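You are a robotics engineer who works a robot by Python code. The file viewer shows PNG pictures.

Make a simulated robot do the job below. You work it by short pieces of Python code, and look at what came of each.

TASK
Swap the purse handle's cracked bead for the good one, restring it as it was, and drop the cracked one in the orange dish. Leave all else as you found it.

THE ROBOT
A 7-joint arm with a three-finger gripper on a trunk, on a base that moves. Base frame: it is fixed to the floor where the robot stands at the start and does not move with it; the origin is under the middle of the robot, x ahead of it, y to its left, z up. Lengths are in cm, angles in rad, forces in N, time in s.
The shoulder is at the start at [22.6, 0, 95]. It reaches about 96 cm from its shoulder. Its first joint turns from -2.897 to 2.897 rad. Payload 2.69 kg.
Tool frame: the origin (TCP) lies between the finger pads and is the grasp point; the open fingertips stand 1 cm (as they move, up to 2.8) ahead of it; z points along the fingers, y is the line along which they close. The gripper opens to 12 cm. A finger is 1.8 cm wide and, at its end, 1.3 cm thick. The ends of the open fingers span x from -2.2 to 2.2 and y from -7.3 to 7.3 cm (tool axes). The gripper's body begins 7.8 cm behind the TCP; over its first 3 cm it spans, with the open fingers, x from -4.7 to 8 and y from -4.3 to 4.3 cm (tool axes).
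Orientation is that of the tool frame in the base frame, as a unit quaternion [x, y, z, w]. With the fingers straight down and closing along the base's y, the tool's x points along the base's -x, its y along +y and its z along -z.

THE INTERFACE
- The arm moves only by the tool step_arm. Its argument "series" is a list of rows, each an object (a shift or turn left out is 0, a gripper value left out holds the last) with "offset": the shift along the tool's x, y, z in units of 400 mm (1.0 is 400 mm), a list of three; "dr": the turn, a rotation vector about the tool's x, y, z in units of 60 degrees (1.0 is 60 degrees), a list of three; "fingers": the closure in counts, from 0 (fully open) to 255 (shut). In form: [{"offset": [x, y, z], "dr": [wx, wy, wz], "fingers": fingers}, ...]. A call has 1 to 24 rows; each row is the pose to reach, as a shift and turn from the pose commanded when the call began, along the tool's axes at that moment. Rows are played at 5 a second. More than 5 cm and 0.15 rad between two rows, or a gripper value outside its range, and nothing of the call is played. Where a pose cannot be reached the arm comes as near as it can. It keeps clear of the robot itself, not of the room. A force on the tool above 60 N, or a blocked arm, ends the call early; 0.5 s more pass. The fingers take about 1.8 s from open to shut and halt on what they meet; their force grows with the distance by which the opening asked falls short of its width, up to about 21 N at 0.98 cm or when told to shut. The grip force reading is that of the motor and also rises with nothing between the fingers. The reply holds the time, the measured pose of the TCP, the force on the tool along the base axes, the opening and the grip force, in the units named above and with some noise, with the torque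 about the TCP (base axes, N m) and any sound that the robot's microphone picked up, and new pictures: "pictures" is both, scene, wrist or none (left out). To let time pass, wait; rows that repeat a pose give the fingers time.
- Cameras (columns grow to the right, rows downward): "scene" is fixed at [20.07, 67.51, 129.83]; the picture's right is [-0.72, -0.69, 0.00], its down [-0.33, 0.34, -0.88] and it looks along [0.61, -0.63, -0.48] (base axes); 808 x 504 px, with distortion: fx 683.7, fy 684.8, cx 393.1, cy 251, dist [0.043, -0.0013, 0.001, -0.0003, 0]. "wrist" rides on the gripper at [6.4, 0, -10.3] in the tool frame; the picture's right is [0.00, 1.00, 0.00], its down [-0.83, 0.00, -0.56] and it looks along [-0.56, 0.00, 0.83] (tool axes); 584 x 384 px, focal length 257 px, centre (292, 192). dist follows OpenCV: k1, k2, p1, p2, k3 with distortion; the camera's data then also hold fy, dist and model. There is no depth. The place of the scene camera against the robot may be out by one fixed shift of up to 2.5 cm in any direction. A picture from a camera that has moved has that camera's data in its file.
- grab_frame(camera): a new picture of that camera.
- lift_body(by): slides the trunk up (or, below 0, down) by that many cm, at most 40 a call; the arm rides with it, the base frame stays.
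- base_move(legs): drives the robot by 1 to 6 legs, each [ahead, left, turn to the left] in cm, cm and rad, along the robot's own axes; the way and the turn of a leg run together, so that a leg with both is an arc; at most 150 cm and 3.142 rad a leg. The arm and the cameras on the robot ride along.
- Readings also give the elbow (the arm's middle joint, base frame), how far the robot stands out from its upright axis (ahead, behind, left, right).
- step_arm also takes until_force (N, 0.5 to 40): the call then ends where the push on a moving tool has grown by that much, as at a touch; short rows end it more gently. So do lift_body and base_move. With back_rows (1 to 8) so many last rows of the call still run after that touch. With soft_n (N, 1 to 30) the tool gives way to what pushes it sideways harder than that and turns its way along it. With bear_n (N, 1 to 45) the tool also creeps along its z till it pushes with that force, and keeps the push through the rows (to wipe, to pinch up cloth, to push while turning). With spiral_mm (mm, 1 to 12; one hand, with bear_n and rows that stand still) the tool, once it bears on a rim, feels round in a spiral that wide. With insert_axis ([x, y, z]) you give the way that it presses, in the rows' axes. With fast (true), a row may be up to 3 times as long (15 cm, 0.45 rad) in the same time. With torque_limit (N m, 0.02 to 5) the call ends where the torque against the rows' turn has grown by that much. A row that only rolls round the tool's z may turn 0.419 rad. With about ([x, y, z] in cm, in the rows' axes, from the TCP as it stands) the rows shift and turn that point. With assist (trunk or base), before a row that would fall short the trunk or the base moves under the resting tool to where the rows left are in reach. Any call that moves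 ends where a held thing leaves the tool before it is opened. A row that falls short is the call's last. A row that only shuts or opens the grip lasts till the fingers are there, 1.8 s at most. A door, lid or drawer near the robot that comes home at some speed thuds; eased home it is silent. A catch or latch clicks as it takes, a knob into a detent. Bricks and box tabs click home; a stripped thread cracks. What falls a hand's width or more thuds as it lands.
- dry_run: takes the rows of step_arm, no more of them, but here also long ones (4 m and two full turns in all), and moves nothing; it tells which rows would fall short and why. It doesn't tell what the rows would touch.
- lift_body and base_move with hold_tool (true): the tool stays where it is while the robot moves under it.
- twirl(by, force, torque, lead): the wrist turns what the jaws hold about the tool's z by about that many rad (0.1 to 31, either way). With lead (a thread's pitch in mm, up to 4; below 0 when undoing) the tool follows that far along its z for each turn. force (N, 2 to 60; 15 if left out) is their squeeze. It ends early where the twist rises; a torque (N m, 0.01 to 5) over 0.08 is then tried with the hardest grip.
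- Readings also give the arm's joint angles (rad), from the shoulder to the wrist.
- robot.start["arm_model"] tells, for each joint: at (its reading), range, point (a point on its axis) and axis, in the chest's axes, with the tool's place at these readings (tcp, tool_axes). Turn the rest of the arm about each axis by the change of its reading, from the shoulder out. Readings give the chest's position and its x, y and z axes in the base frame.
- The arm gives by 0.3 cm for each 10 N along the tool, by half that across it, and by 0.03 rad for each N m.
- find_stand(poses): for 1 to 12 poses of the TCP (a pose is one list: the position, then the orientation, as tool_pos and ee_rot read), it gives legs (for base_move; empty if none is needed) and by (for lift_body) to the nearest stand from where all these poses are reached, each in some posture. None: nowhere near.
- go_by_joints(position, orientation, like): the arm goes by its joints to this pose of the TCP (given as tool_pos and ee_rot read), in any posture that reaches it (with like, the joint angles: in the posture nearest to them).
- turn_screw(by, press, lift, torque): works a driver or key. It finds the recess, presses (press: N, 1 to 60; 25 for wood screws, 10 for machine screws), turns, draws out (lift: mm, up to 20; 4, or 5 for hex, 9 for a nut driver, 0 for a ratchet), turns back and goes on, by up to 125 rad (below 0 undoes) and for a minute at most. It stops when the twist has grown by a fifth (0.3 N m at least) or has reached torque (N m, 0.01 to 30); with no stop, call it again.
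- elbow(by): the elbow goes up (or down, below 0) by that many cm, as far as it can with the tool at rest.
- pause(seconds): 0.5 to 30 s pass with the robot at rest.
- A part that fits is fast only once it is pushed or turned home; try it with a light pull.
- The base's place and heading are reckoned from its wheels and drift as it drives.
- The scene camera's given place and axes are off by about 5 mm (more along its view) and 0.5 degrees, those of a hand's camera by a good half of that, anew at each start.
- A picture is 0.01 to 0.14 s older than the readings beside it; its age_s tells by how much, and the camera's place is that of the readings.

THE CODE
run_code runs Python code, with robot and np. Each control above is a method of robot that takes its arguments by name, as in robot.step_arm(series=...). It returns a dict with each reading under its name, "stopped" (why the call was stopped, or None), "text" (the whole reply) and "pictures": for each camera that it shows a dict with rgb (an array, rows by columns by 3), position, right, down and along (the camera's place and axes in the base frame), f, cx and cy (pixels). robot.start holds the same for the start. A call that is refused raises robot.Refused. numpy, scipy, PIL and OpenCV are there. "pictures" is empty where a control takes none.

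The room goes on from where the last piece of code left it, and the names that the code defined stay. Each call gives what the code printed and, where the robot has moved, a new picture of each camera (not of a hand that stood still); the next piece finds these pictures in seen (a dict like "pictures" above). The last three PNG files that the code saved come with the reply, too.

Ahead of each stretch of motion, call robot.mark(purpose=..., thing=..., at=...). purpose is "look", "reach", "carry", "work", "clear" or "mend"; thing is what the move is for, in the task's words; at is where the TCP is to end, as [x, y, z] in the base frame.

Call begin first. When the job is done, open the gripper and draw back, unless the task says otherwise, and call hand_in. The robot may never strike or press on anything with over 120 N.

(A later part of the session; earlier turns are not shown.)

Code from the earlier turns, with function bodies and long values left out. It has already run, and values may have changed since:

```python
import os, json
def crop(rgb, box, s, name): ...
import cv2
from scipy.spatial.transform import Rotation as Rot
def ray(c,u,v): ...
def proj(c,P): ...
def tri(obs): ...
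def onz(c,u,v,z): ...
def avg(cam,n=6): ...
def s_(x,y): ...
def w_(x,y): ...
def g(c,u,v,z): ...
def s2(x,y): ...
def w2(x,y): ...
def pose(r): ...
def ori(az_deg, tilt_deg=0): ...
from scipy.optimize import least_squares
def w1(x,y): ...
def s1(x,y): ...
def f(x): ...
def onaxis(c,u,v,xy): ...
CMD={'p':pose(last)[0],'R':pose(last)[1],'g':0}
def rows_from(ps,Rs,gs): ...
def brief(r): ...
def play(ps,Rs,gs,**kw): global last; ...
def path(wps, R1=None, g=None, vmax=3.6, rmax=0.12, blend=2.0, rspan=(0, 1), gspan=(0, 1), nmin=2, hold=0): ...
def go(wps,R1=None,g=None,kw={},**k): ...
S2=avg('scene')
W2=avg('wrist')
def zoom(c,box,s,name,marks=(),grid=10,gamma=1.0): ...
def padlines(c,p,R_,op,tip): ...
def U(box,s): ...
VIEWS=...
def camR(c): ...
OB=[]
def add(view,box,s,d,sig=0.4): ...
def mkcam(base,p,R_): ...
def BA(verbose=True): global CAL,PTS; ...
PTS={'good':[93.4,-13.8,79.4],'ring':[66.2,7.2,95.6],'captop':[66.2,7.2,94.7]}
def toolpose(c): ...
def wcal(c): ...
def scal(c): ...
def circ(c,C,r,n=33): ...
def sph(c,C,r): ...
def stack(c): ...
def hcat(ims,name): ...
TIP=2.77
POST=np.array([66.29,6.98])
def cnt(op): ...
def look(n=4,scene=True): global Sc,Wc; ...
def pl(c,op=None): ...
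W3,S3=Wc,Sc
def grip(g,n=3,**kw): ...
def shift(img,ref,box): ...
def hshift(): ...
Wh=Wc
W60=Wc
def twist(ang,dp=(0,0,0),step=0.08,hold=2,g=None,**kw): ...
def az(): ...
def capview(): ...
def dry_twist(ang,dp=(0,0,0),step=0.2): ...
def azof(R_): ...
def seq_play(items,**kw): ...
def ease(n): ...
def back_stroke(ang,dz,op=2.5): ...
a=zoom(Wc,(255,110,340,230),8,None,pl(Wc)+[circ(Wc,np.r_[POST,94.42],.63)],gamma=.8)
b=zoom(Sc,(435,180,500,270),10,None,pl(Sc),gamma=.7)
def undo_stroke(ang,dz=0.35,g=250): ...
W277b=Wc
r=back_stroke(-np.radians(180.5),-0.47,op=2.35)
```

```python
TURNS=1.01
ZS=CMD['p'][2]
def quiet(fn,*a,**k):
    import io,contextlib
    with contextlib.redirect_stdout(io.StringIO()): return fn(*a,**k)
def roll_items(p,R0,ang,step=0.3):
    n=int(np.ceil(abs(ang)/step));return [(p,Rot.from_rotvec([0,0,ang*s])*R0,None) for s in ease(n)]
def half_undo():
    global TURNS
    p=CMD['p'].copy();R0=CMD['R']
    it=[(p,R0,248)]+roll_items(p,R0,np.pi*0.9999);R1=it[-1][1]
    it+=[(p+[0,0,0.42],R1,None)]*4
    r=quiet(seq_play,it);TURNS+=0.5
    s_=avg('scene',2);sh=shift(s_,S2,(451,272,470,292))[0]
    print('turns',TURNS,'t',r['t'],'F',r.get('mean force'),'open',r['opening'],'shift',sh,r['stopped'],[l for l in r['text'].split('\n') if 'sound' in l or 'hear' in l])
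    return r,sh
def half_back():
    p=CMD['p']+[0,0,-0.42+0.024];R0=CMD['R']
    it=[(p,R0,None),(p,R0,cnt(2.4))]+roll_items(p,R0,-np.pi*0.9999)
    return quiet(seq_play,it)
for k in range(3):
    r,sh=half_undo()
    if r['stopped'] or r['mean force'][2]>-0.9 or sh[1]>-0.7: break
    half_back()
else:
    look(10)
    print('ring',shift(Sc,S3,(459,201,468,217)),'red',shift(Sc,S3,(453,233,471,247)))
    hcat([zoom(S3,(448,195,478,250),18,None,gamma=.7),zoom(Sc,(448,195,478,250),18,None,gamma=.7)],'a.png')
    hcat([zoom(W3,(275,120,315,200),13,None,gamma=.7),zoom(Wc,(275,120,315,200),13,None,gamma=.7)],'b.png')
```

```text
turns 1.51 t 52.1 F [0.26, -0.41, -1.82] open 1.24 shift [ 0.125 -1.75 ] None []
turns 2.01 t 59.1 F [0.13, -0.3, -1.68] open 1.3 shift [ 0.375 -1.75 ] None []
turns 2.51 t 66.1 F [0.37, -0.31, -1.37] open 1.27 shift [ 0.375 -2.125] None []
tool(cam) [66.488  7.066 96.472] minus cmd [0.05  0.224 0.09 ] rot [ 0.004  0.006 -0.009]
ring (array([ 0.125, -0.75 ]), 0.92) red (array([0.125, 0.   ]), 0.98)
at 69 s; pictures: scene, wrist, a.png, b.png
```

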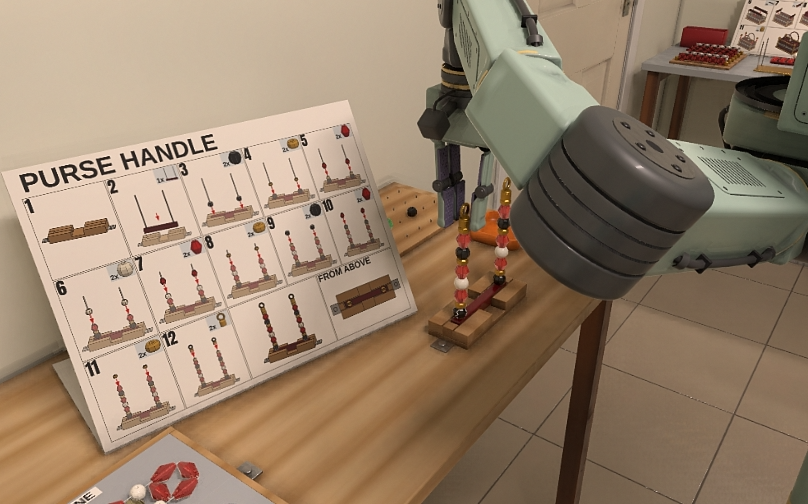

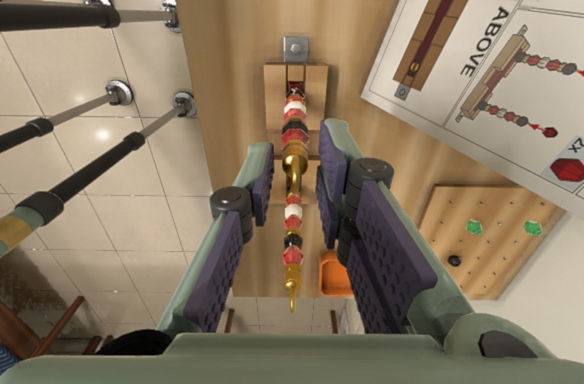

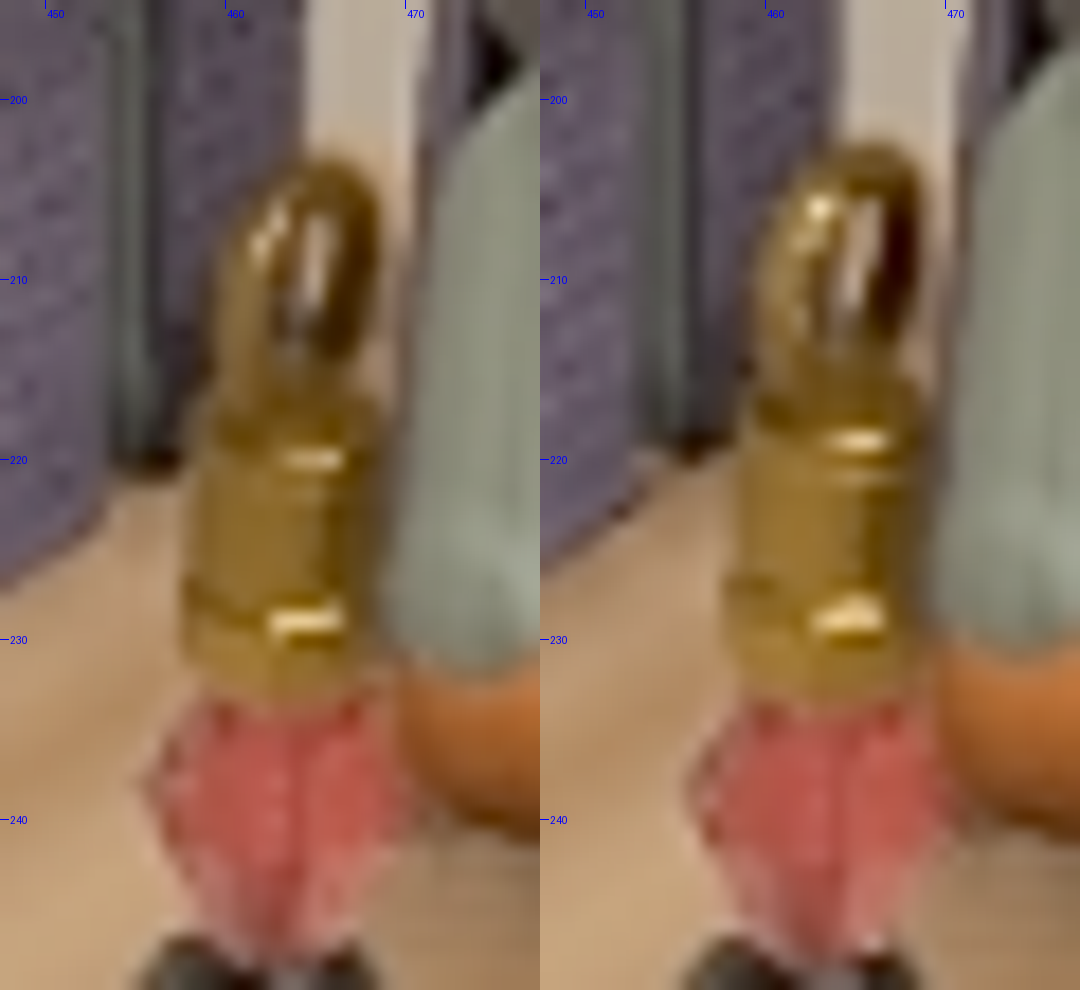

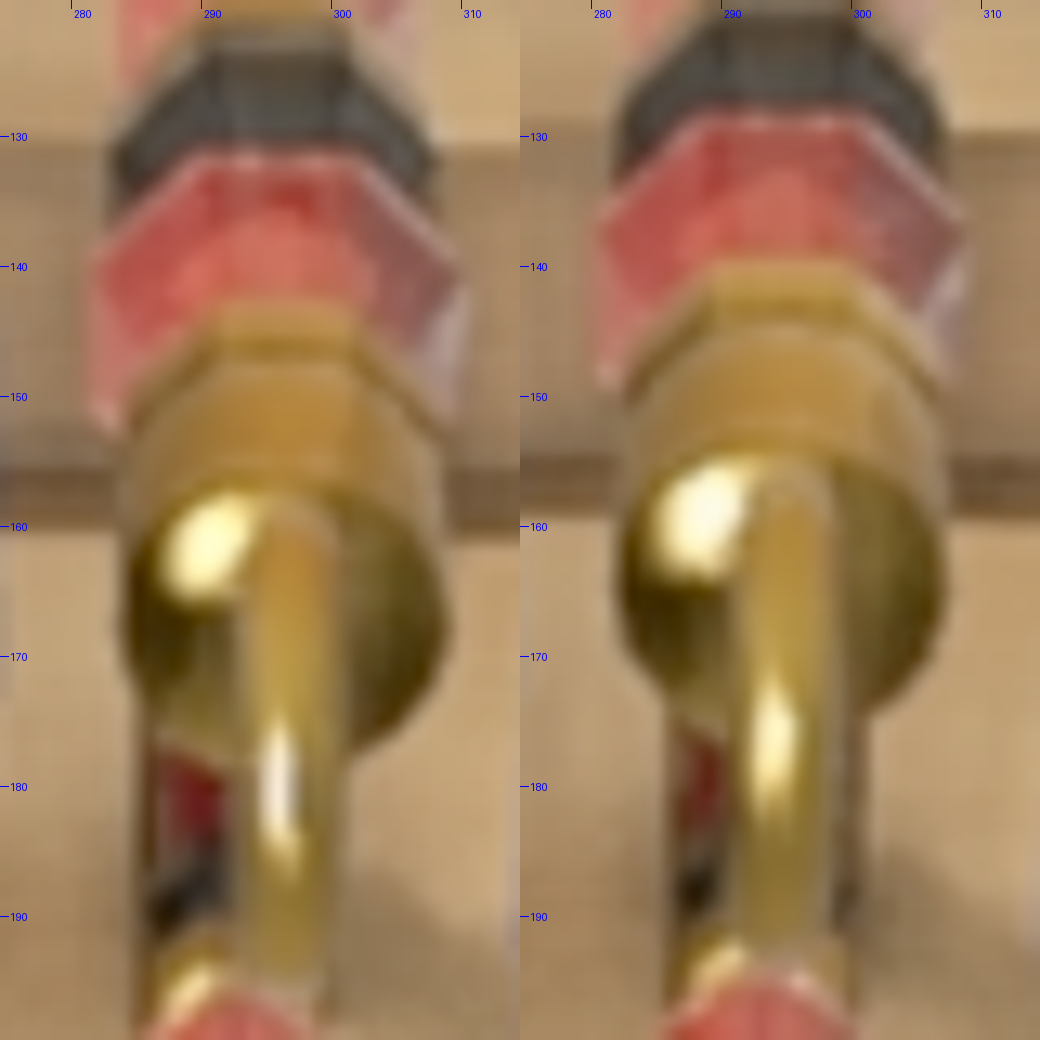

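```python
CMD_note=[]
free=False
for k in range(5):
    r,sh=half_undo()
    if r['stopped'] or r['mean force'][2]>-0.9 or sh[1]>-0.7: free=True;break
    half_back()
look(6);print(free,az())
print('ring',shift(Sc,S3,(459,201,468,217)),'red',shift(Sc,S3,(453,233,471,247)))
a=zoom(Wc,(265,100,330,205),10,None,gamma=.7);b=zoom(Sc,(420,170,530,350),6,None,gamma=.7)
hcat([a,b],'a.png')
```

```text
turns 3.01 t 73.1 F [0.23, -0.17, -1.79] open 1.27 shift [ 0.25 -2.  ] None []
turns 3.51 t 80.1 F [0.15, -0.35, -1.76] open 1.27 shift [ 0.125 -2.125] None []
turns 4.01 t 87.1 F [0.04, -0.28, -1.6] open 1.3 shift [ 0.5  -2.75] None []
turns 4.51 t 94.1 F [-0.2, -0.28, -0.14] open 1.27 shift [0.25 0.5 ] None []
tool(cam) [66.529  6.94  96.893] minus cmd [0.091 0.097 0.019] rot [ 0.001  0.003 -0.008]
True -83.13194248097489
ring (array([3.875, 4.125]), 0.4) red (array([0.25 , 0.375]), 0.97)
at 94 s; pictures: scene, wrist, a.png
```

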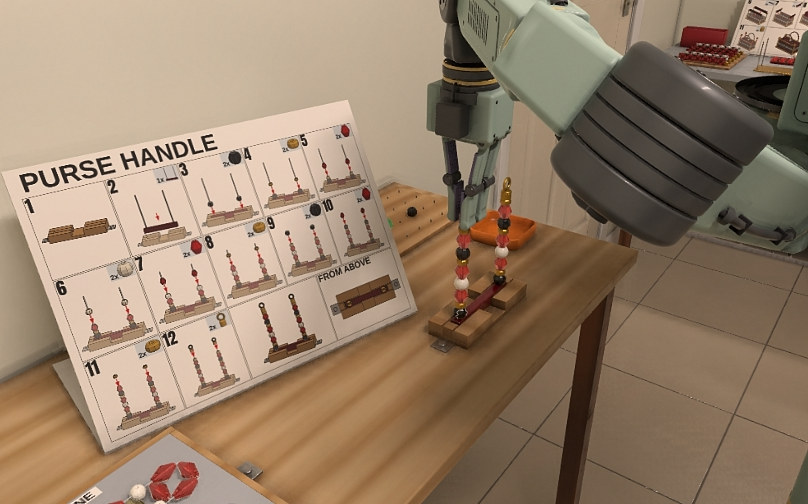

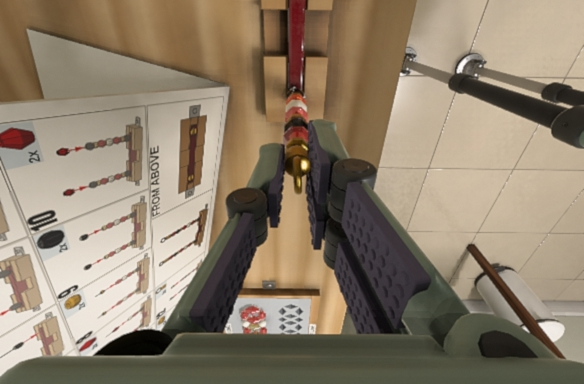

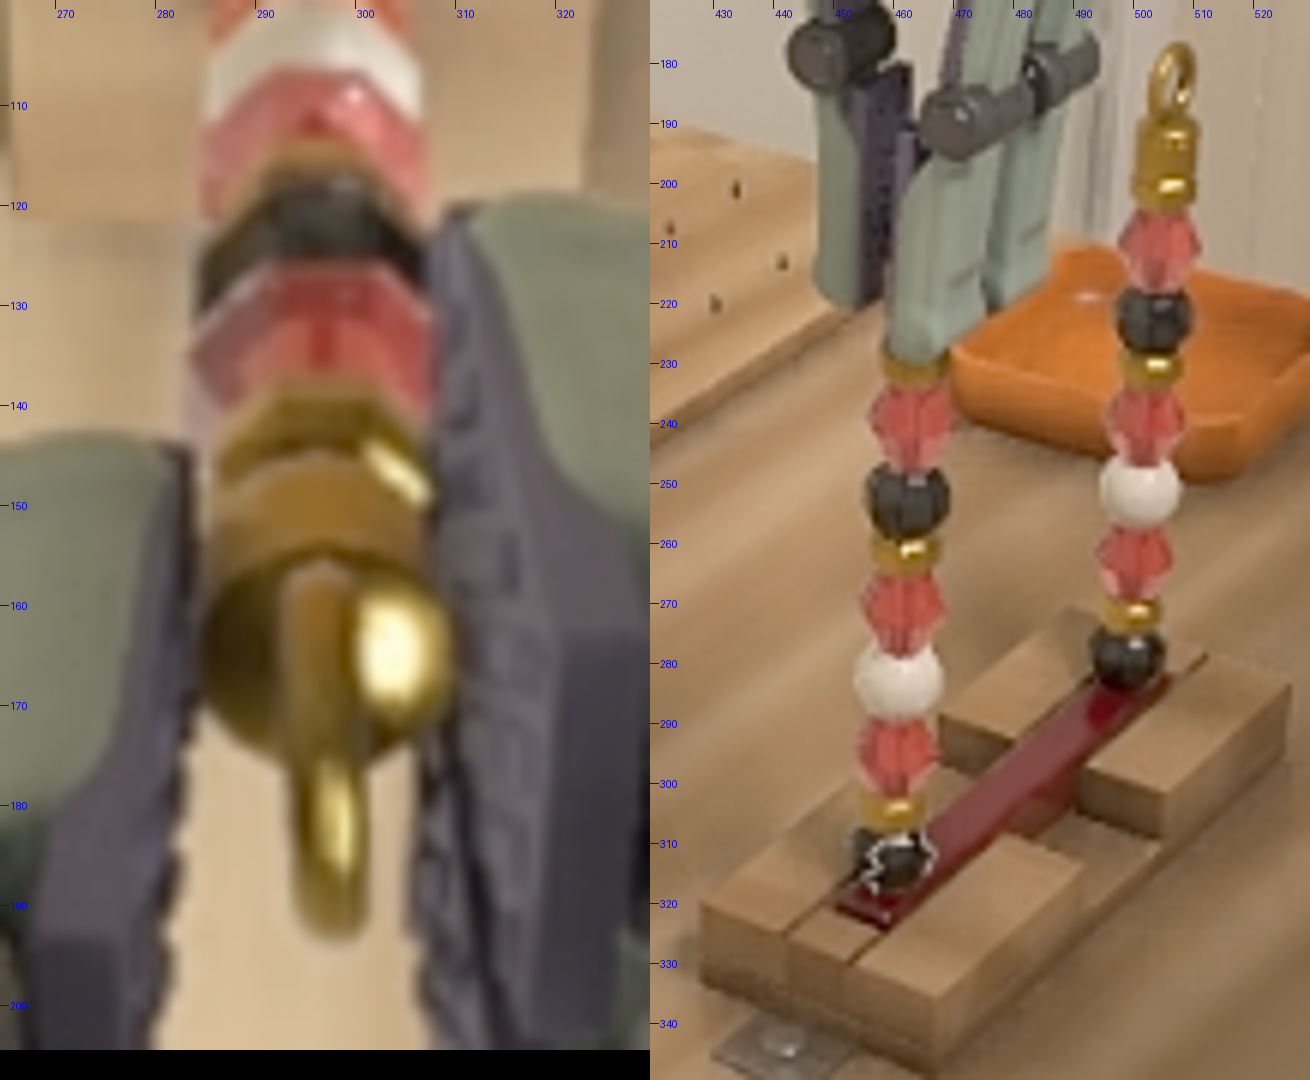

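```python
Wcapfree=Wc;CAPFREE=dict(CMD)
robot.mark(purpose='carry',thing="purse handle's end cap",at=[88.9,-10.8,81.5])
r=go([CMD['p']+[0,0,4.0]],vmax=1.2)
look(8);hshift()
W4,S4=Wc,Sc
a=zoom(Wc,(270,85,325,200),11,None,gamma=.7);b=zoom(Sc,(440,170,490,260),14,None,gamma=.7)
hcat([a,b],'a.png')
```

```text
t 95.6 pos [66.61, 6.77, 100.78] cmd [ 66.44   6.84 100.87] drot [ 0.003  0.004 -0.006] F [-0.1, -0.6, 0.0] T [0.02, -0.04, 0.02] open 1.27 gf 16.7 STOP None
    ["joints allow a turn about the tool's z of: [5.411, -0.175]"]
tool(cam) [ 66.539   6.806 100.94 ] minus cmd [ 0.101 -0.036  0.066] rot [ 0.001  0.002 -0.009]
near white px [0.25 0.5 ] 0.98 far white px [0.25 0.  ] 0.99 (7 px per cm up)
at 96 s; pictures: scene, wrist, a.png
```

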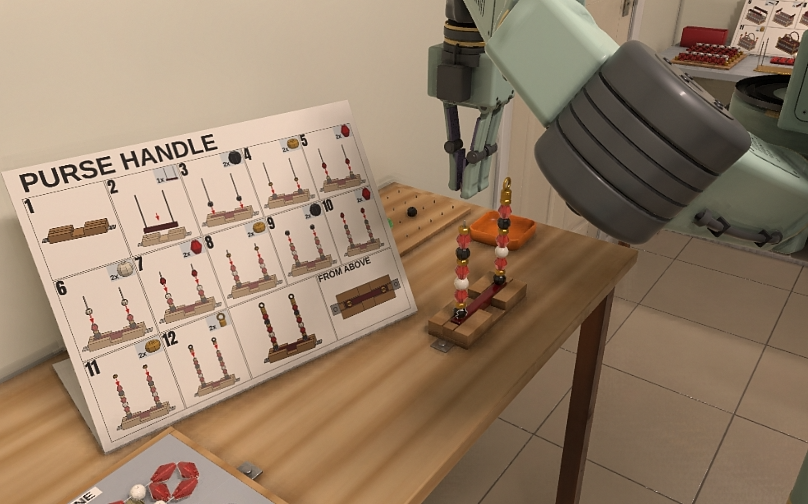

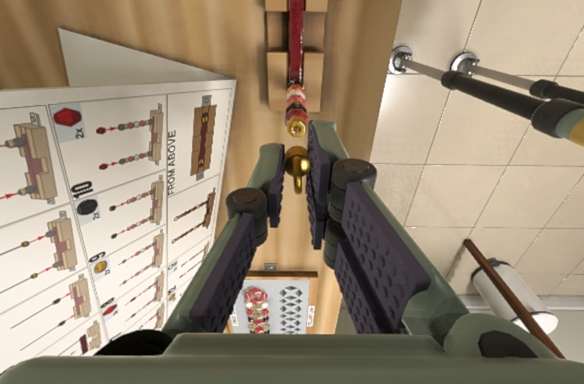

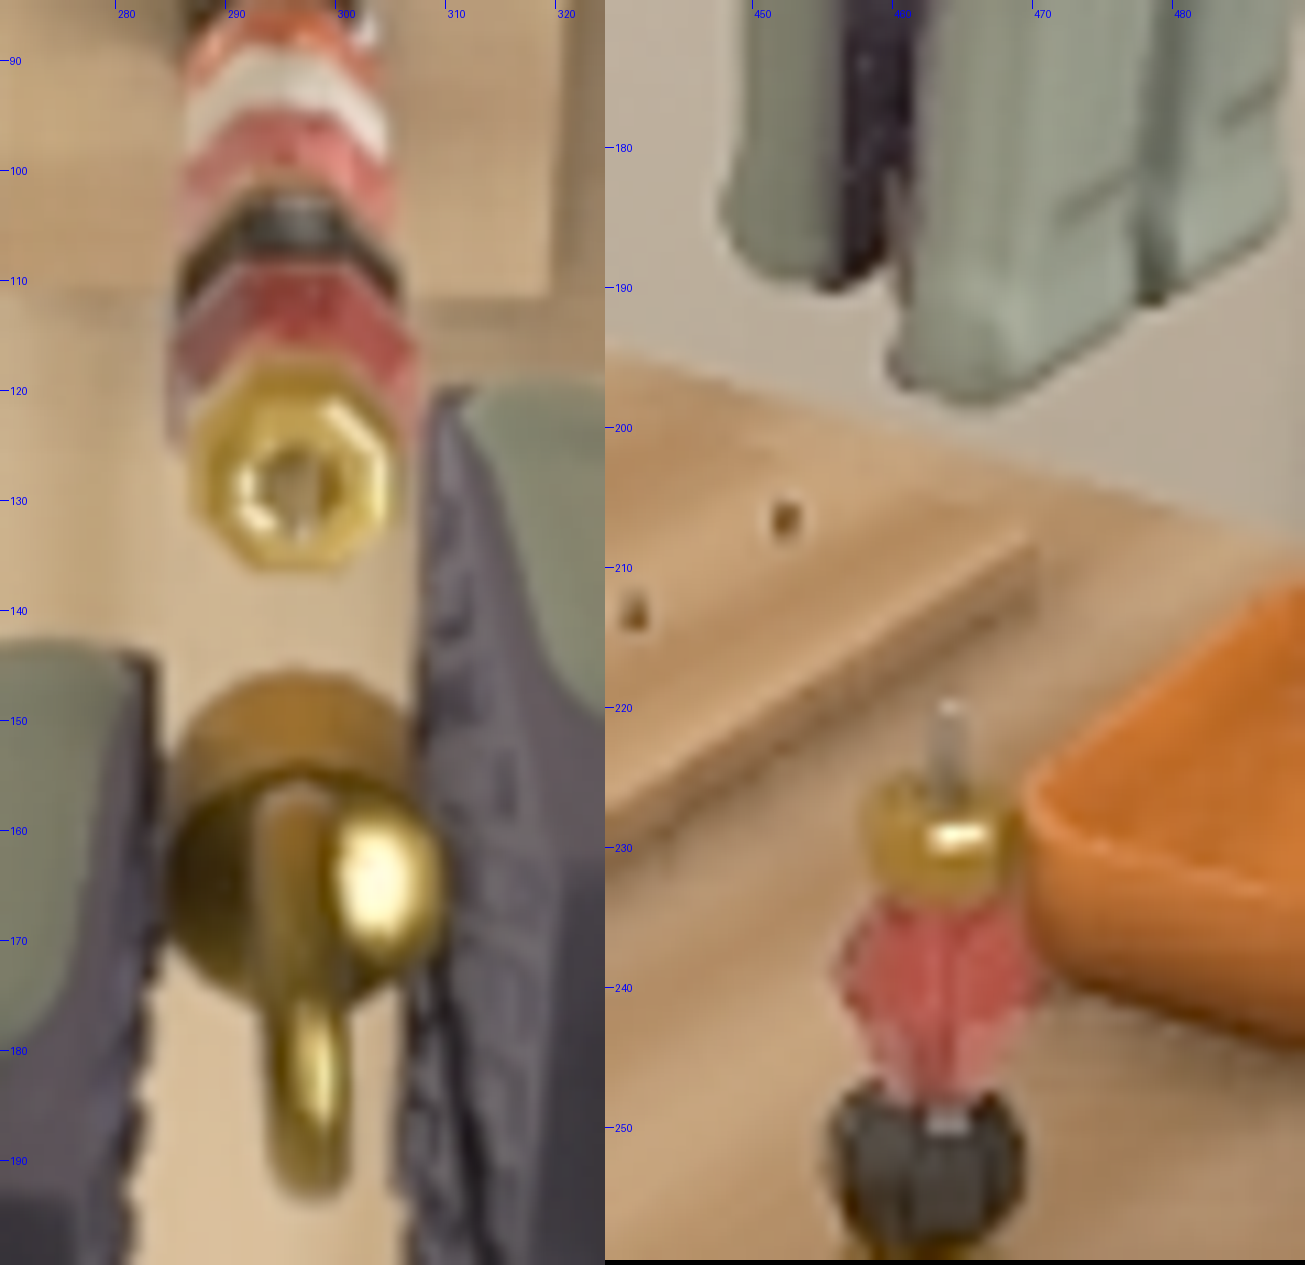

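```python
R187=ori(187)
pin=CAL['pin'](0,1);print(pin)
hov=np.r_[pin[:2],84.4]-0.06*R187.apply([0,1,0])
pp=path([[82,-3.2,100],np.r_[hov[:2],90],hov],R187,blend=[6,3],vmax=3.8,rmax=0.125,rspan=(0,0.9))
print(len(pp[0]),robot.dry_run(series=rows_from(*pp))['text'])
r=play(*pp);print(r['joint angles'],r['elbow'])
look(8);W5,S5=Wc,Sc
def pinmarks(c): return [proj(c,CAL['pin'](i,j)) for i in range(4) for j in range(6)]
zoom(Wc,(130,60,400,290),4.5,'a.png',pinmarks(Wc),gamma=.8)
```

```text
[88.681 -7.36  79.039]
20 every row is in reach
t 99.8 pos [88.62, -7.53, 84.16] cmd [88.69 -7.42 84.4 ] drot [-0.     0.    -0.004] F [-0.4, 0.0, 0.8] T [-0.02, 0.03, 0.01] open 1.27 gf 17.0 STOP None
    ["joints allow a turn about the tool's z of: [4.014, -1.92]"]
[-0.833, 1.646, 1.478, 1.728, -1.656, -1.651, -1.014] [63.27, 18.47, 104.61]
tool(cam) [88.511 -7.526 84.209] minus cmd [-0.177 -0.106 -0.191] rot [ 0.    -0.002 -0.006]
at 100 s; pictures: scene, wrist, a.png
```

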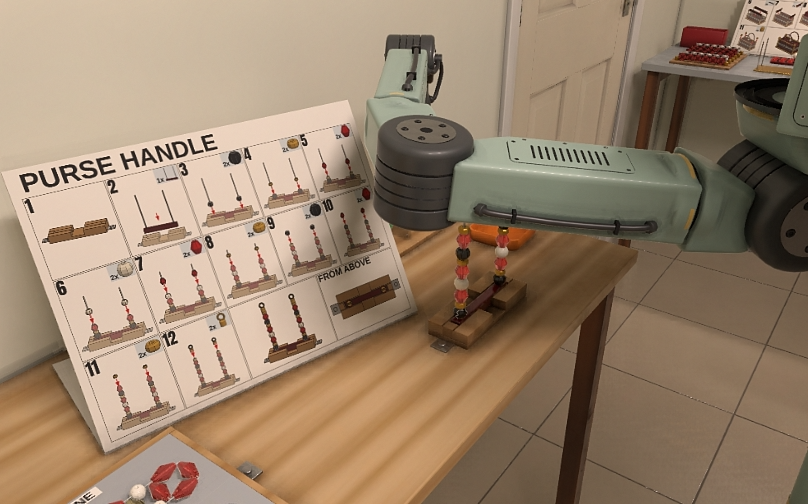

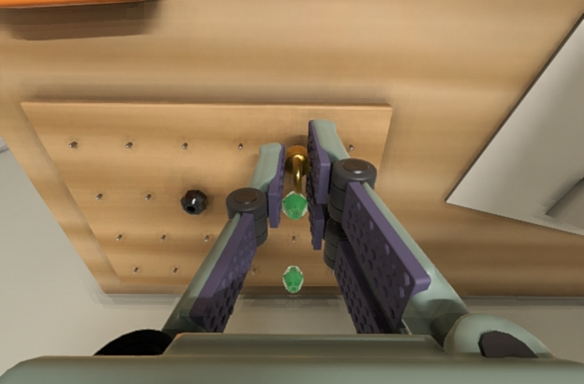

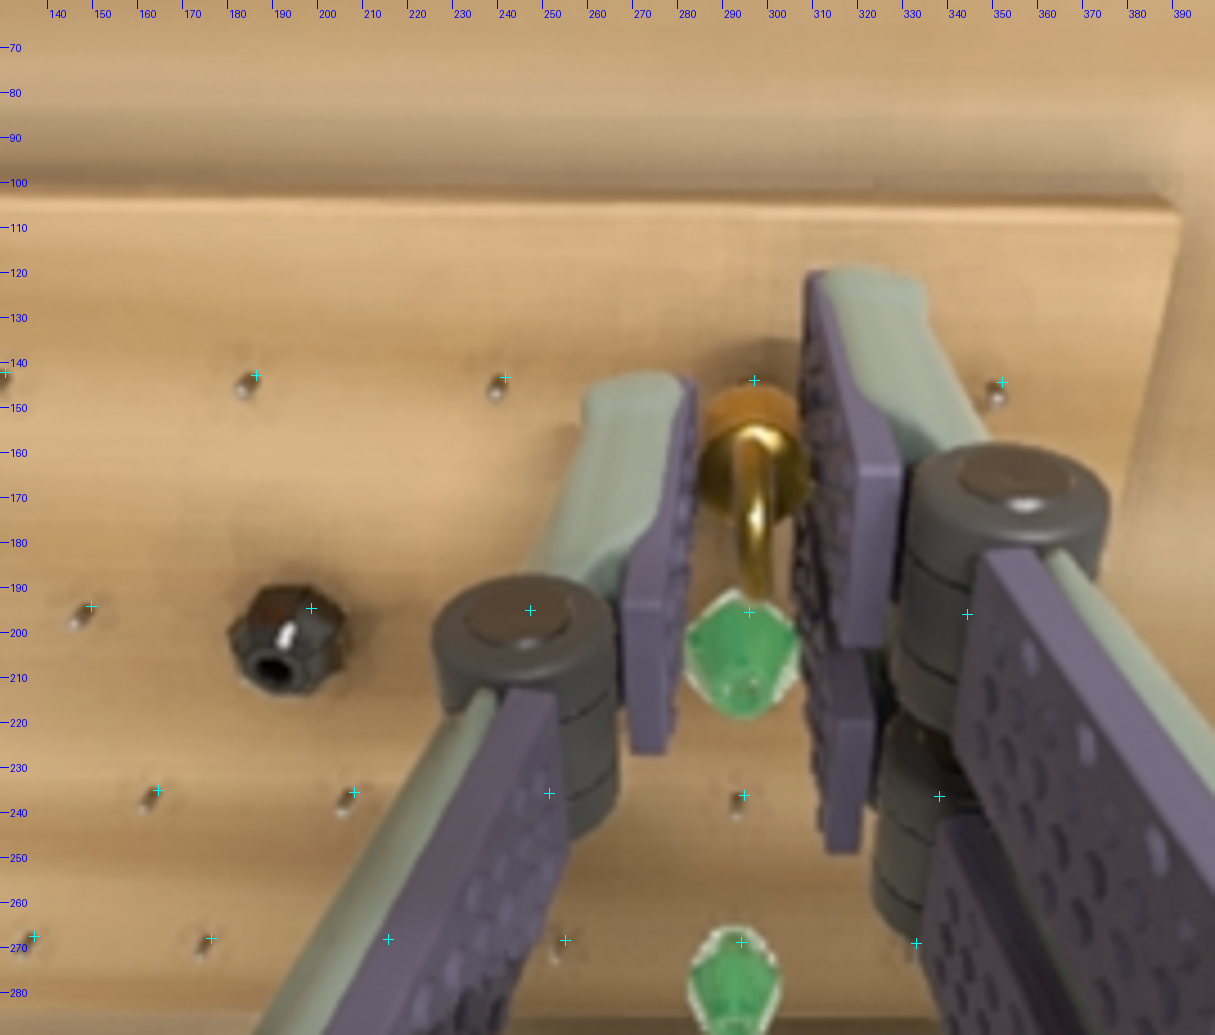

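```python
r=robot.elbow(by=11);last=r;brief(r);print(r['joint angles'],r['elbow'])
look(8);W5,S5=Wc,Sc
zoom(Wc,(55,120,375,290),4.5,'a.png',pinmarks(Wc),gamma=.8)
```

```text
t 101.1 pos [88.42, -7.53, 84.13] cmd [88.69 -7.42 84.4 ] drot [-0.002  0.006 -0.004] F [0.3, 0.2, 0.4] T [0.0, -0.04, -0.02] open 1.27 gf 16.3 STOP None
[-0.813, 1.972, 1.772, 1.724, -1.953, -1.328, -0.935] [62.31, 15.98, 115.47]
tool(cam) [88.471 -7.611 84.143] minus cmd [-0.217 -0.191 -0.257] rot [-0.003  0.005 -0.007]
at 101 s; pictures: scene, wrist, a.png
```

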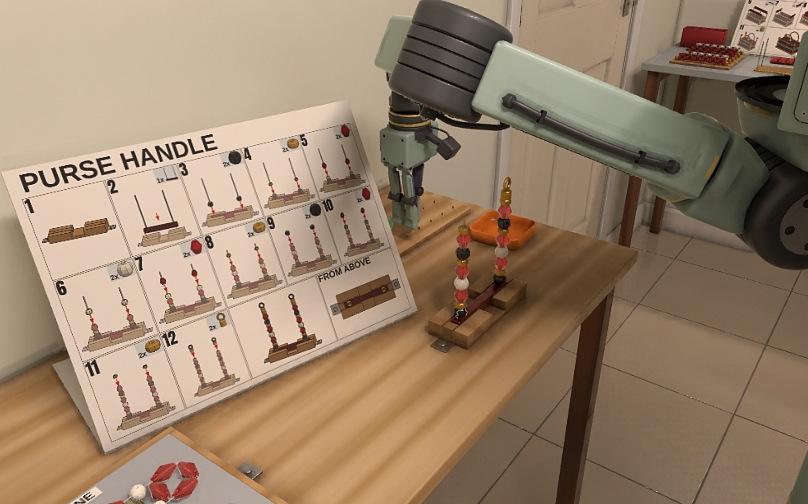

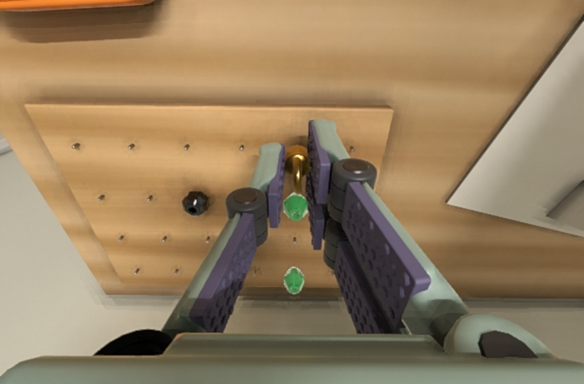

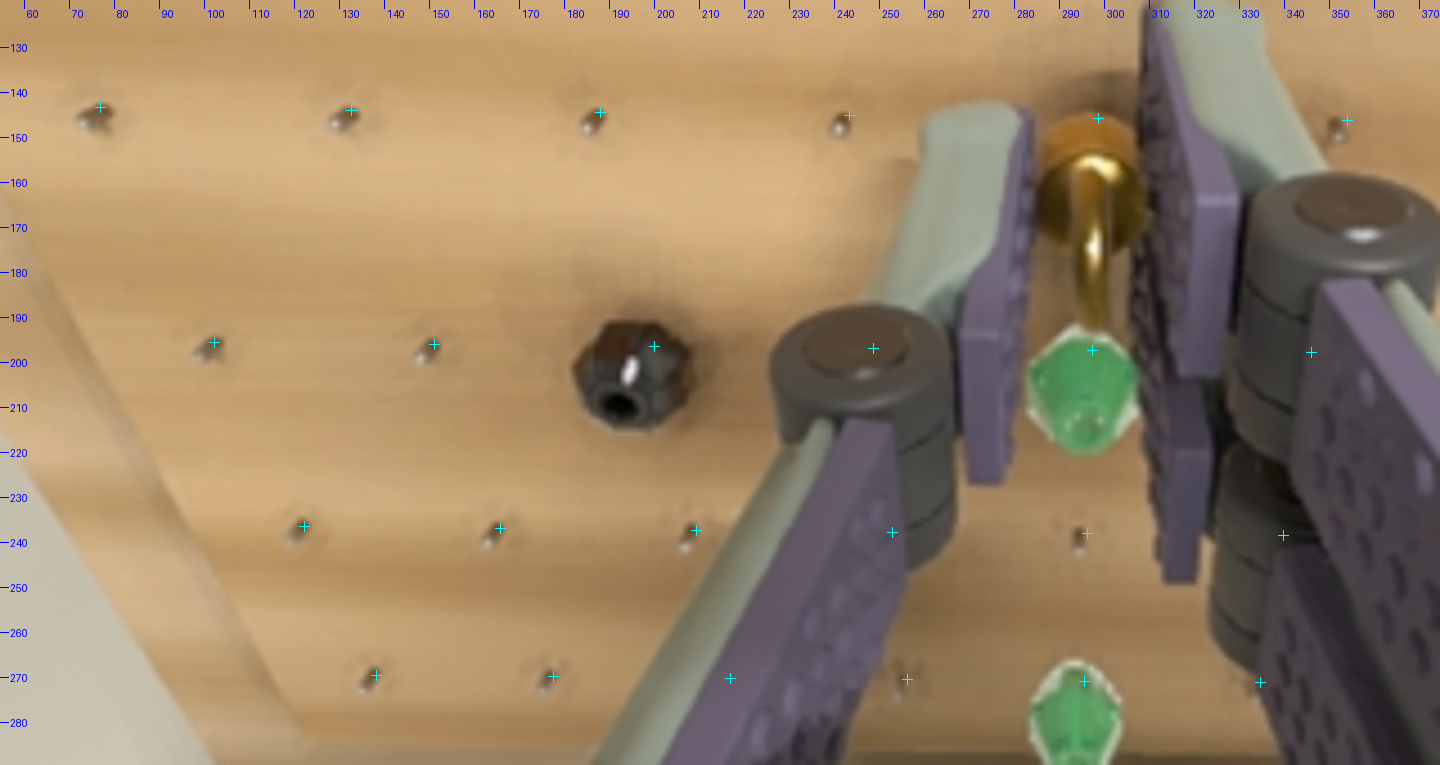

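```python
def ortho(c,C,half=1.0,res=0.025):
    n=int(half/res);g=np.arange(-n,n+1)*res;X,Y=np.meshgrid(g,g)
    P=np.c_[X.ravel()+C[0],Y.ravel()+C[1],np.full(X.size,C[2])];uv=proj(c,P).astype(np.float32)
    return cv2.remap(c['rgb'],uv[:,0].reshape(X.shape),uv[:,1].reshape(X.shape),cv2.INTER_CUBIC)
def omatch(ref,c,C,half=0.7,m=0.45,res=0.025):
    a=cv2.cvtColor(ortho(ref,C,half,res),cv2.COLOR_RGB2GRAY).astype(np.float32);b=cv2.cvtColor(ortho(c,C,half+m,res),cv2.COLOR_RGB2GRAY).astype(np.float32)
    hp=lambda z:z-cv2.GaussianBlur(z,(0,0),10)
    R_=cv2.matchTemplate(hp(b),hp(a),cv2.TM_CCOEFF_NORMED);_,mx,_,loc=cv2.minMaxLoc(R_)
    k=(R_.shape[0]-1)/2;return (np.array(loc)-k)*res,mx
def pinfind(c,P,rad=5.0):
    u,v=proj(c,P);g=cv2.cvtColor(c['rgb'],cv2.COLOR_RGB2LAB).astype(np.float32)
    if not(12<u<572 and 12<v<372):return None
    for it in range(3):
        iu,iv=int(round(u)),int(round(v));w=g[iv-9:iv+10,iu-9:iu+10];Y,X=np.mgrid[iv-9:iv+10,iu-9:iu+10]
        rr=np.hypot(X-u,Y-v);ring=w[(rr>rad+0.5)&(rr<rad+3.5)];bg=np.median(ring,0)
        if ring[:,0].std()>9 or not(bg[2]>145):return None
        d=np.linalg.norm((w-bg)*[1,1,2.0],axis=2);d=np.clip(d-14,0,30)*(rr<=rad)
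        if d.sum()<40:return None
        u,v=(d*X).sum()/d.sum(),(d*Y).sum()/d.sum()
    return u,v
def addview(name,c,pins=True,jig=False):
    p,R_=c['tp'],c['tR'];VIEWS[name]=dict(c=c,p=p,R=R_);n=0
    if pins:
        for i in range(4):
            for j in range(6):
                uv=pinfind(c,CAL['pin'](i,j))
                if uv is not None and np.linalg.norm(proj(c,CAL['pin'](i,j))-uv)<4.5: OB.append((name,(i,j),*uv,0.5));n+=1
    if jig:
        ref=dict(CAL['cams']['W2'])
        for k in ['A','B','C','D','E','F','screw']:
            uv=proj(c,PTS[k])
            if not(15<uv[0]<570 and 15<uv[1]<330):continue
            d,mx=omatch(ref,c,PTS[k])
            if mx>0.8: OB.append((name,k,*proj(c,PTS[k]+np.r_[d,0]),0.5));n+=1
    print(name,n,'points')
addview('W5',W5)
OB.append(('W5','good',*U((55,120),4.5)(633,376),0.6))
for n,c in dict(W3=W3,Wh=Wh,W60=W60,W277=W277b,W4=W4).items(): addview(n,c,pins=False,jig=True)
s=BA()
```

```text
W5 7 points
W3 4 points
Wh 5 points
W60 3 points
W277 3 points
W4 3 points
rms 0.6416550718498474 max 7.395045739145644
mount [ 6.421 -0.276 -9.958] [-0.006  0.002 -0.004] [0.046 0.028 0.079 0.002 0.002 0.002]
scene [ 0.921 -0.615  0.22   0.001 -0.008 -0.006]
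grid [88.532 -3.977 78.864  0.115  4.016  3.51 ] [0.063 0.051 0.114 0.003 0.017 0.013]
fing [6.032 0.986 1.679 2.767] [0.037 0.055 0.018 0.05 ]
W1 [-0.004  0.046  0.025 -0.    -0.002  0.001]
W2 [ 0.065 -0.01  -0.013  0.001 -0.001 -0.001]
W5 [ 0.005  0.018 -0.001  0.     0.     0.   ]
W3 [ 0.021  0.03  -0.004  0.001 -0.001 -0.   ]
Wh [ 0.002 -0.035 -0.015 -0.001 -0.     0.   ]
W60 [-0.051 -0.021  0.001 -0.001  0.001 -0.   ]
W277 [-0.003 -0.017  0.017 -0.     0.    -0.001]
W4 [-0.032 -0.007 -0.009 -0.     0.001  0.   ]
A [63.118  9.373 79.921] [0.034 0.035 0.118]
B [69.129 10.056 79.921] [0.039 0.035 0.118]
C [63.878  3.247 79.938] [0.034 0.039 0.118]
D [69.882  3.924 79.927] [0.043 0.043 0.12 ]
E [64.227 -0.331 79.93 ] [0.044 0.058 0.119]
F [70.205  0.344 79.914] [0.047 0.057 0.119]
G [64.942 -6.49  79.916] [0.052 0.083 0.12 ]
captop [66.379  6.996 94.373] [0.063 0.078 0.117]
good [ 93.765 -14.015  79.448] [0.123 0.092 0.15 ]
ring [66.412  6.957 95.415] [0.057 0.067 0.111]
screw [65.964 10.961 78.23 ] [0.039 0.039 0.14 ]
white [66.352  7.037 85.381] [0.069 0.08  0.129]
at 101 s; pictures: none, as the robot has not moved
```

```python
def resid():
    out=[]
    for v,n,u,w,sg in OB:
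        P=CAL['pin'](*n) if isinstance(n,tuple) else PTS[n]
        e=proj(CAL['cams'][v],P)-[u,w]
        if np.linalg.norm(e)>0.9: out.append((v,n,e.round(1)))
    return out
print(resid())
OB[:]=[o for o in OB if np.linalg.norm(proj(CAL['cams'][o[0]],CAL['pin'](*o[1]) if isinstance(o[1],tuple) else PTS[o[1]])-o[2:4])<1.8]
have={o[1] for o in OB if o[0]=='W5'}
add('W5',(55,120),4.5,{k:v for k,v in {(0,5):(94,119),(0,4):(343,121),(0,3):(593,123),(0,2):(841,125),(0,0):(1337,131),(1,5):(207,351),(1,4):(427,353),(2,5):(297,533),(2,4):(492,536),(2,3):(688,539),(2,1):(1079,542),(3,5):(369,681),(3,4):(546,682)}.items() if k not in have},0.5)
s=BA(False);print(CAL['grid'],CAL['Mp'],resid())
def TC():  # camera in tool frame
    return mkcam(W2,CAL['Mp'],CAL['MR'])
def inhand(u,v,zt): 
    o,d=ray(TC(),u,v);return o+d*(zt-o[2])/d[2]
Wc=wcal(Wc)
capin=inhand(296.6,164.2,1.95);print('cap top centre in tool',capin)
def tcirc(C,r): return circ(TC(),C,r)
zoom(Wc,(270,130,325,200),14,'a.png',[tcirc(capin,.67),tcirc(capin+[0,0,1.1],.67),proj(Wc,CAL['pin'](0,1))],gamma=.8)
def aim(Ptarget,hand,Rdes=None):
    # commanded TCP that brings the in-hand point to the target, given the present command error
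    Rm=Wc['tR'];return CMD['p']+(np.array(Ptarget)-(Wc['tp']+Rm.apply(hand)))
pin=CAL['pin'](0,1)
print(aim(np.r_[pin[:2],pin[2]-0.25],capin+[0,0,1.1]),CMD['p'])
```

```text
[('W1', 'B', array([ 1.2, -0.3])), ('W2', 'white', array([-0.7,  0.8])), ('W277', 'A', array([-0.2,  3.7]))]
[88.509 -3.959 78.913  0.115  4.011  3.507] [ 6.418 -0.276 -9.958] [('W1', 'B', array([ 1.2, -0.3])), ('W2', 'white', array([-0.7,  0.8]))]
cap top centre in tool [0.091 0.054 1.95 ]
[89.188 -7.044 82.23 ] [88.688 -7.42  84.4  ]
at 101 s; pictures: a.png
```

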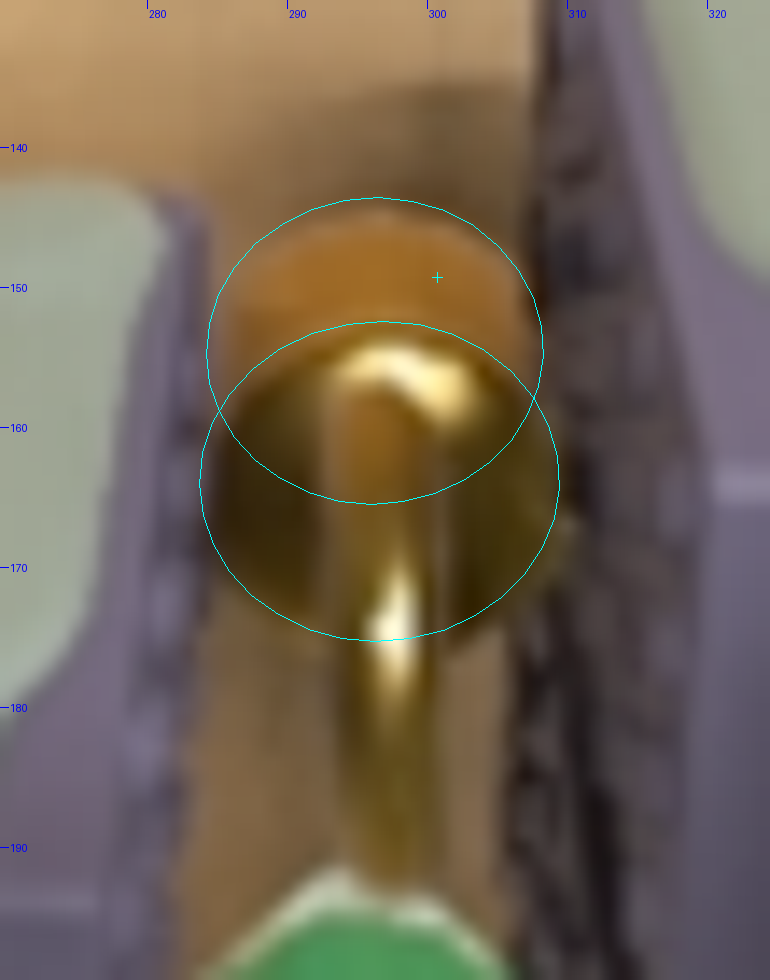

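```python
def wcal(c):
    p,R_=(c['tp'],c['tR']) if 'tp' in c else toolpose(c)
    k=mkcam(c,p+R_.apply(CAL['Mp']),R_*CAL['MR']); k['tp']=p;k['tR']=R_; return k
Wc=wcal(W5)
capin=inhand(296.6,165.1,1.95);print(capin,proj(Wc,pin),proj(Wc,CAL['pin'](0,2)),U((55,120),4.5)(841,125))
BOARD=pin[2]-0.25
t=aim(np.r_[pin[:2],BOARD],capin+[0,0,1.1]);print(t,CMD['p'])
def descend(t,above=0.9,over=0.3,f=2.5,first=1.0):
    # blend sideways correction into the first part of the way down, then go slowly to the touch
    p0=CMD['p'].copy();a=t+[0,0,above];n=max(2,int(np.ceil(np.linalg.norm(a-p0)/first)))
    ps=[np.r_[p0[:2]+(a[:2]-p0[:2])*min(1,(i+1)/max(1,n-1)),p0[2]+(a[2]-p0[2])*(i+1)/n] for i in range(n)]
    m=int(np.ceil((above+over)/0.16));ps+=[a-[0,0,(above+over)*(i+1)/m] for i in range(m)]
    return play(ps,[CMD['R']]*len(ps),[None]*len(ps),until_force=f)
r=descend(t)
print(r['elbow'])
look()
zoom(Wc,(220,100,380,230),8,'a.png',pinmarks(Wc),gamma=.8)
print('cap bottom',Wc['tp']+Wc['tR'].apply(capin+[0,0,1.1]),'pin',pin,BOARD)
```

```text
[0.038 0.055 1.95 ] [296.737 148.039] [241.806 147.443] (241.38888888888889, 147.27777777777777)
[89.19  -7.293 81.969] [88.688 -7.42  84.4  ]
t 103.6 pos [89.13, -7.36, 82.15] cmd [89.13 -7.36 82.15] drot [-0.002  0.006 -0.004] F [-0.1, -0.3, -0.3] T [0.03, -0.01, -0.01] open 1.27 gf 16.5 STOP stopped in row 9: the force on the tool changed by as much as was asked; the commanded pose now lies on the row's line, as far along as the tool got
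    ["joints allow a turn about the tool's z of: [3.84, -2.094]", "stopped in row 9: the force on the tool changed by as much as was asked; the commanded pose now lies on the row's line, as far along as the tool got"]
[62.96, 16.62, 112.35]
tool(cam) [89.088 -7.3   82.168] minus cmd [-0.042  0.06   0.018] rot [-0.004  0.005 -0.005]
cap bottom [89.03  -7.263 79.118] pin [88.912 -7.444 78.913] 78.66269969712111
at 104 s; pictures: scene, wrist, a.png
```

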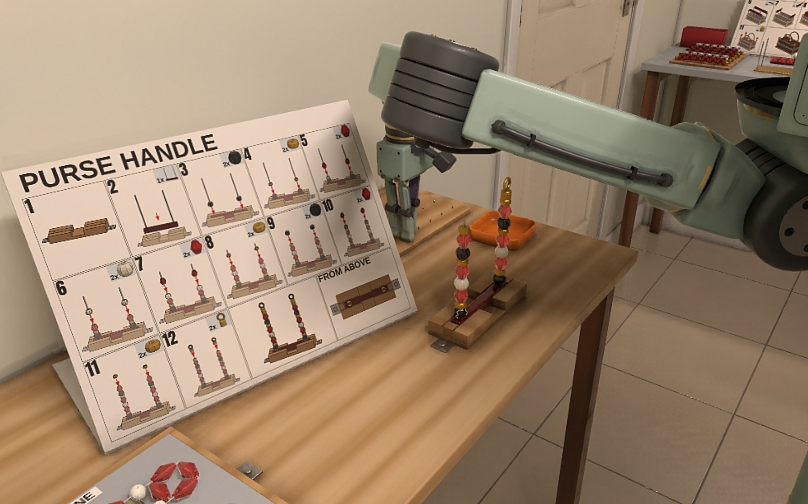

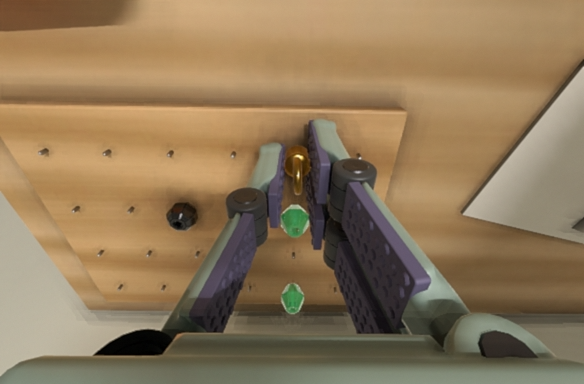

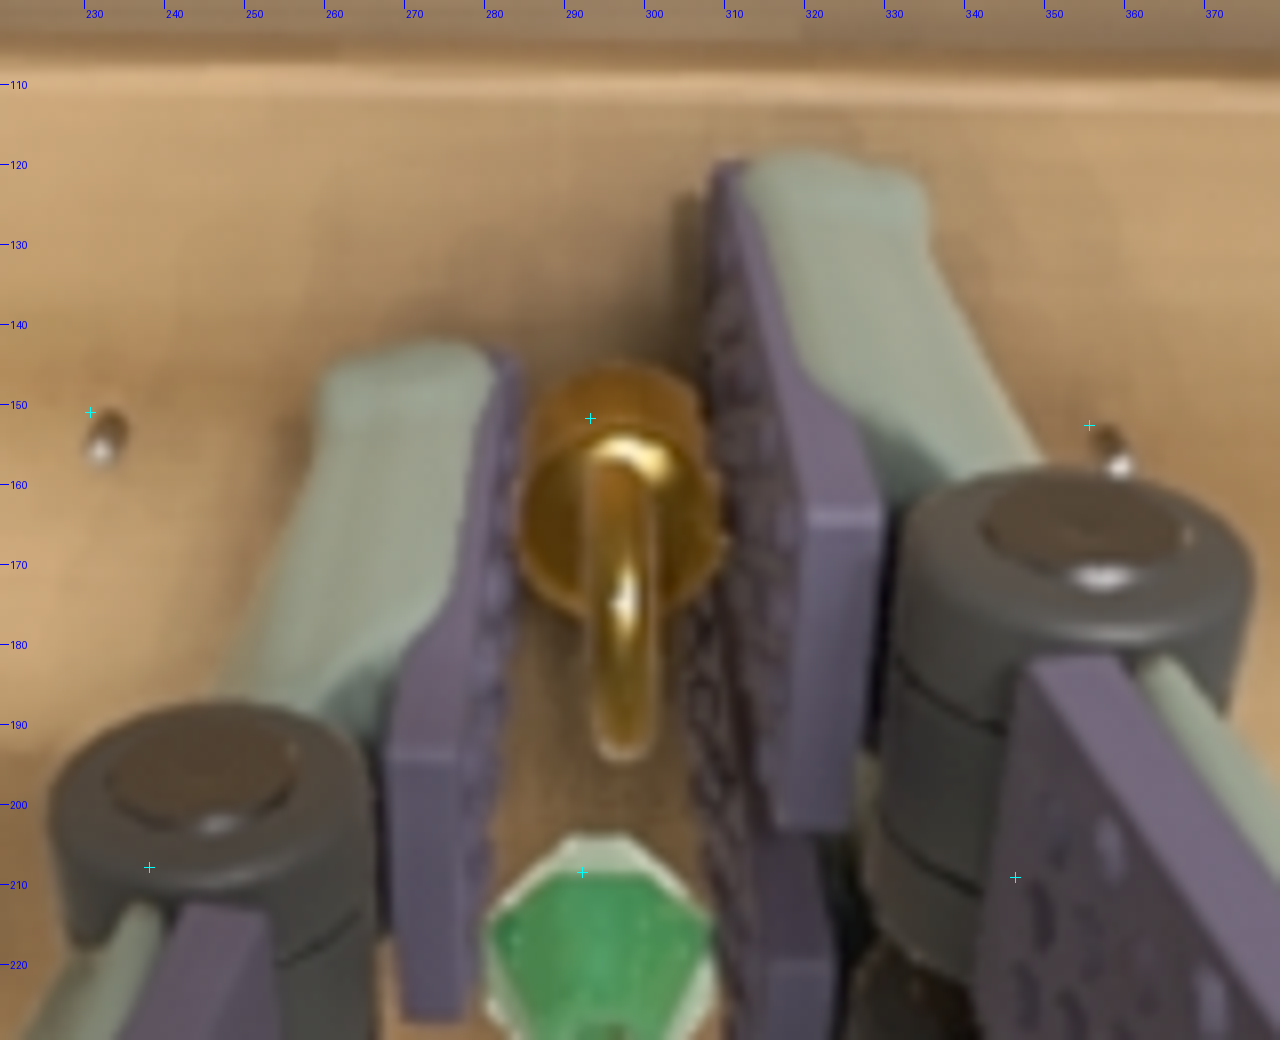

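```python
def pinfind(c,uv,rad=5.0):
    u,v=uv;g=cv2.cvtColor(c['rgb'],cv2.COLOR_RGB2LAB).astype(np.float32)
    for it in range(4):
        if not(12<u<571 and 12<v<330):return None
        iu,iv=int(round(u)),int(round(v));w=g[iv-10:iv+11,iu-10:iu+11];Y,X=np.mgrid[iv-10:iv+11,iu-10:iu+11]
        rr=np.hypot(X-u,Y-v);ring=w[(rr>rad+0.5)&(rr<rad+3)];bg=np.median(ring,0)
        d=np.linalg.norm((w-bg)*[1,1,2.0],axis=2)
        dd=np.clip(d-14,0,20)*(rr<=rad+(2 if it==0 else 0))
        if dd.sum()<40:return None
        u,v=(dd*X).sum()/dd.sum(),(dd*Y).sum()/dd.sum()
    if np.percentile(d[(rr>rad+0.5)&(rr<rad+3)],95)>22 or bg[2]<143:return None
    return u,v
OCC={(1,1),(1,3),(3,1)}
def pnp(c,obs,sp=0.15,sr=0.003,verbose=True):
    # obs: list of (P,uv); returns the camera with a corrected tool pose
    p0,R0=c.get('tp0',c['tp']),c.get('tR0',c['tR'])
    def cam(x):
        k=dict(c);k['tp0'],k['tR0']=p0,R0;k['tp']=p0+x[:3];k['tR']=Rot.from_rotvec(x[3:])*R0;return wcal(k)
    P=np.array([o[0] for o in obs]);uv=np.array([o[1] for o in obs])
    f=lambda x:np.r_[((proj(cam(x),P)-uv)/0.4).ravel(),x[:3]/sp,x[3:]/sr]
    s=least_squares(f,np.zeros(6),loss='soft_l1',f_scale=1.5)
    sd=np.sqrt(np.diag(np.linalg.inv(s.jac.T@s.jac)))
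    if verbose:print('pnp n',len(obs),'dp',s.x[:3],'dr',s.x[3:].round(4),'sd',sd[:3],'rms px',(0.4*np.sqrt(np.mean(s.fun[:-6]**2))).round(2))
    return cam(s.x)
def pinobs(c):
    obs=[]
    for rep in range(2):
        obs=[]
        for i in range(4):
            for j in range(6):
                if (i,j) in OCC:continue
                P=CAL['pin'](i,j);q=proj(c,P);uv=pinfind(c,q,rad=max(3.5,75/np.linalg.norm(P-c['position'])))
                if uv is not None and np.linalg.norm(q-uv)<(7 if rep==0 else 2):obs.append((P,uv))
        if len(obs)<3:break
        if rep==0:c=pnp(c,obs,verbose=False)
    return obs
obs=pinobs(Wc);Wp=pnp(Wc,obs)
print('cap bottom',Wp['tp']+Wp['tR'].apply(capin+[0,0,1.1]),'pin',pin,BOARD)
pnp(wcal(W5),pinobs(wcal(W5)))
zoom(Wp,(20,120,380,300),4,'a.png',pinmarks(Wp)+[np.array([o[1],np.array(o[1])+[0,8]]) for o in obs],gamma=.8)
zoom(Sc,(380,190,440,260),14,'b.png',padlines(Sc,Wp['tp'],Wp['tR'],1.3,TIP),gamma=.7)
```

```text
pnp n 11 dp [-0.131 -0.153 -0.08 ] dr [0.003 0.001 0.003] sd [0.023 0.021 0.04 ] rms px 0.24
cap bottom [88.896 -7.408 79.038] pin [88.912 -7.444 78.913] 78.66269969712111
pnp n 10 dp [-0.001  0.029  0.02 ] dr [-0.     0.001  0.001] sd [0.027 0.024 0.045] rms px 0.13
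at 104 s; pictures: a.png, b.png
```

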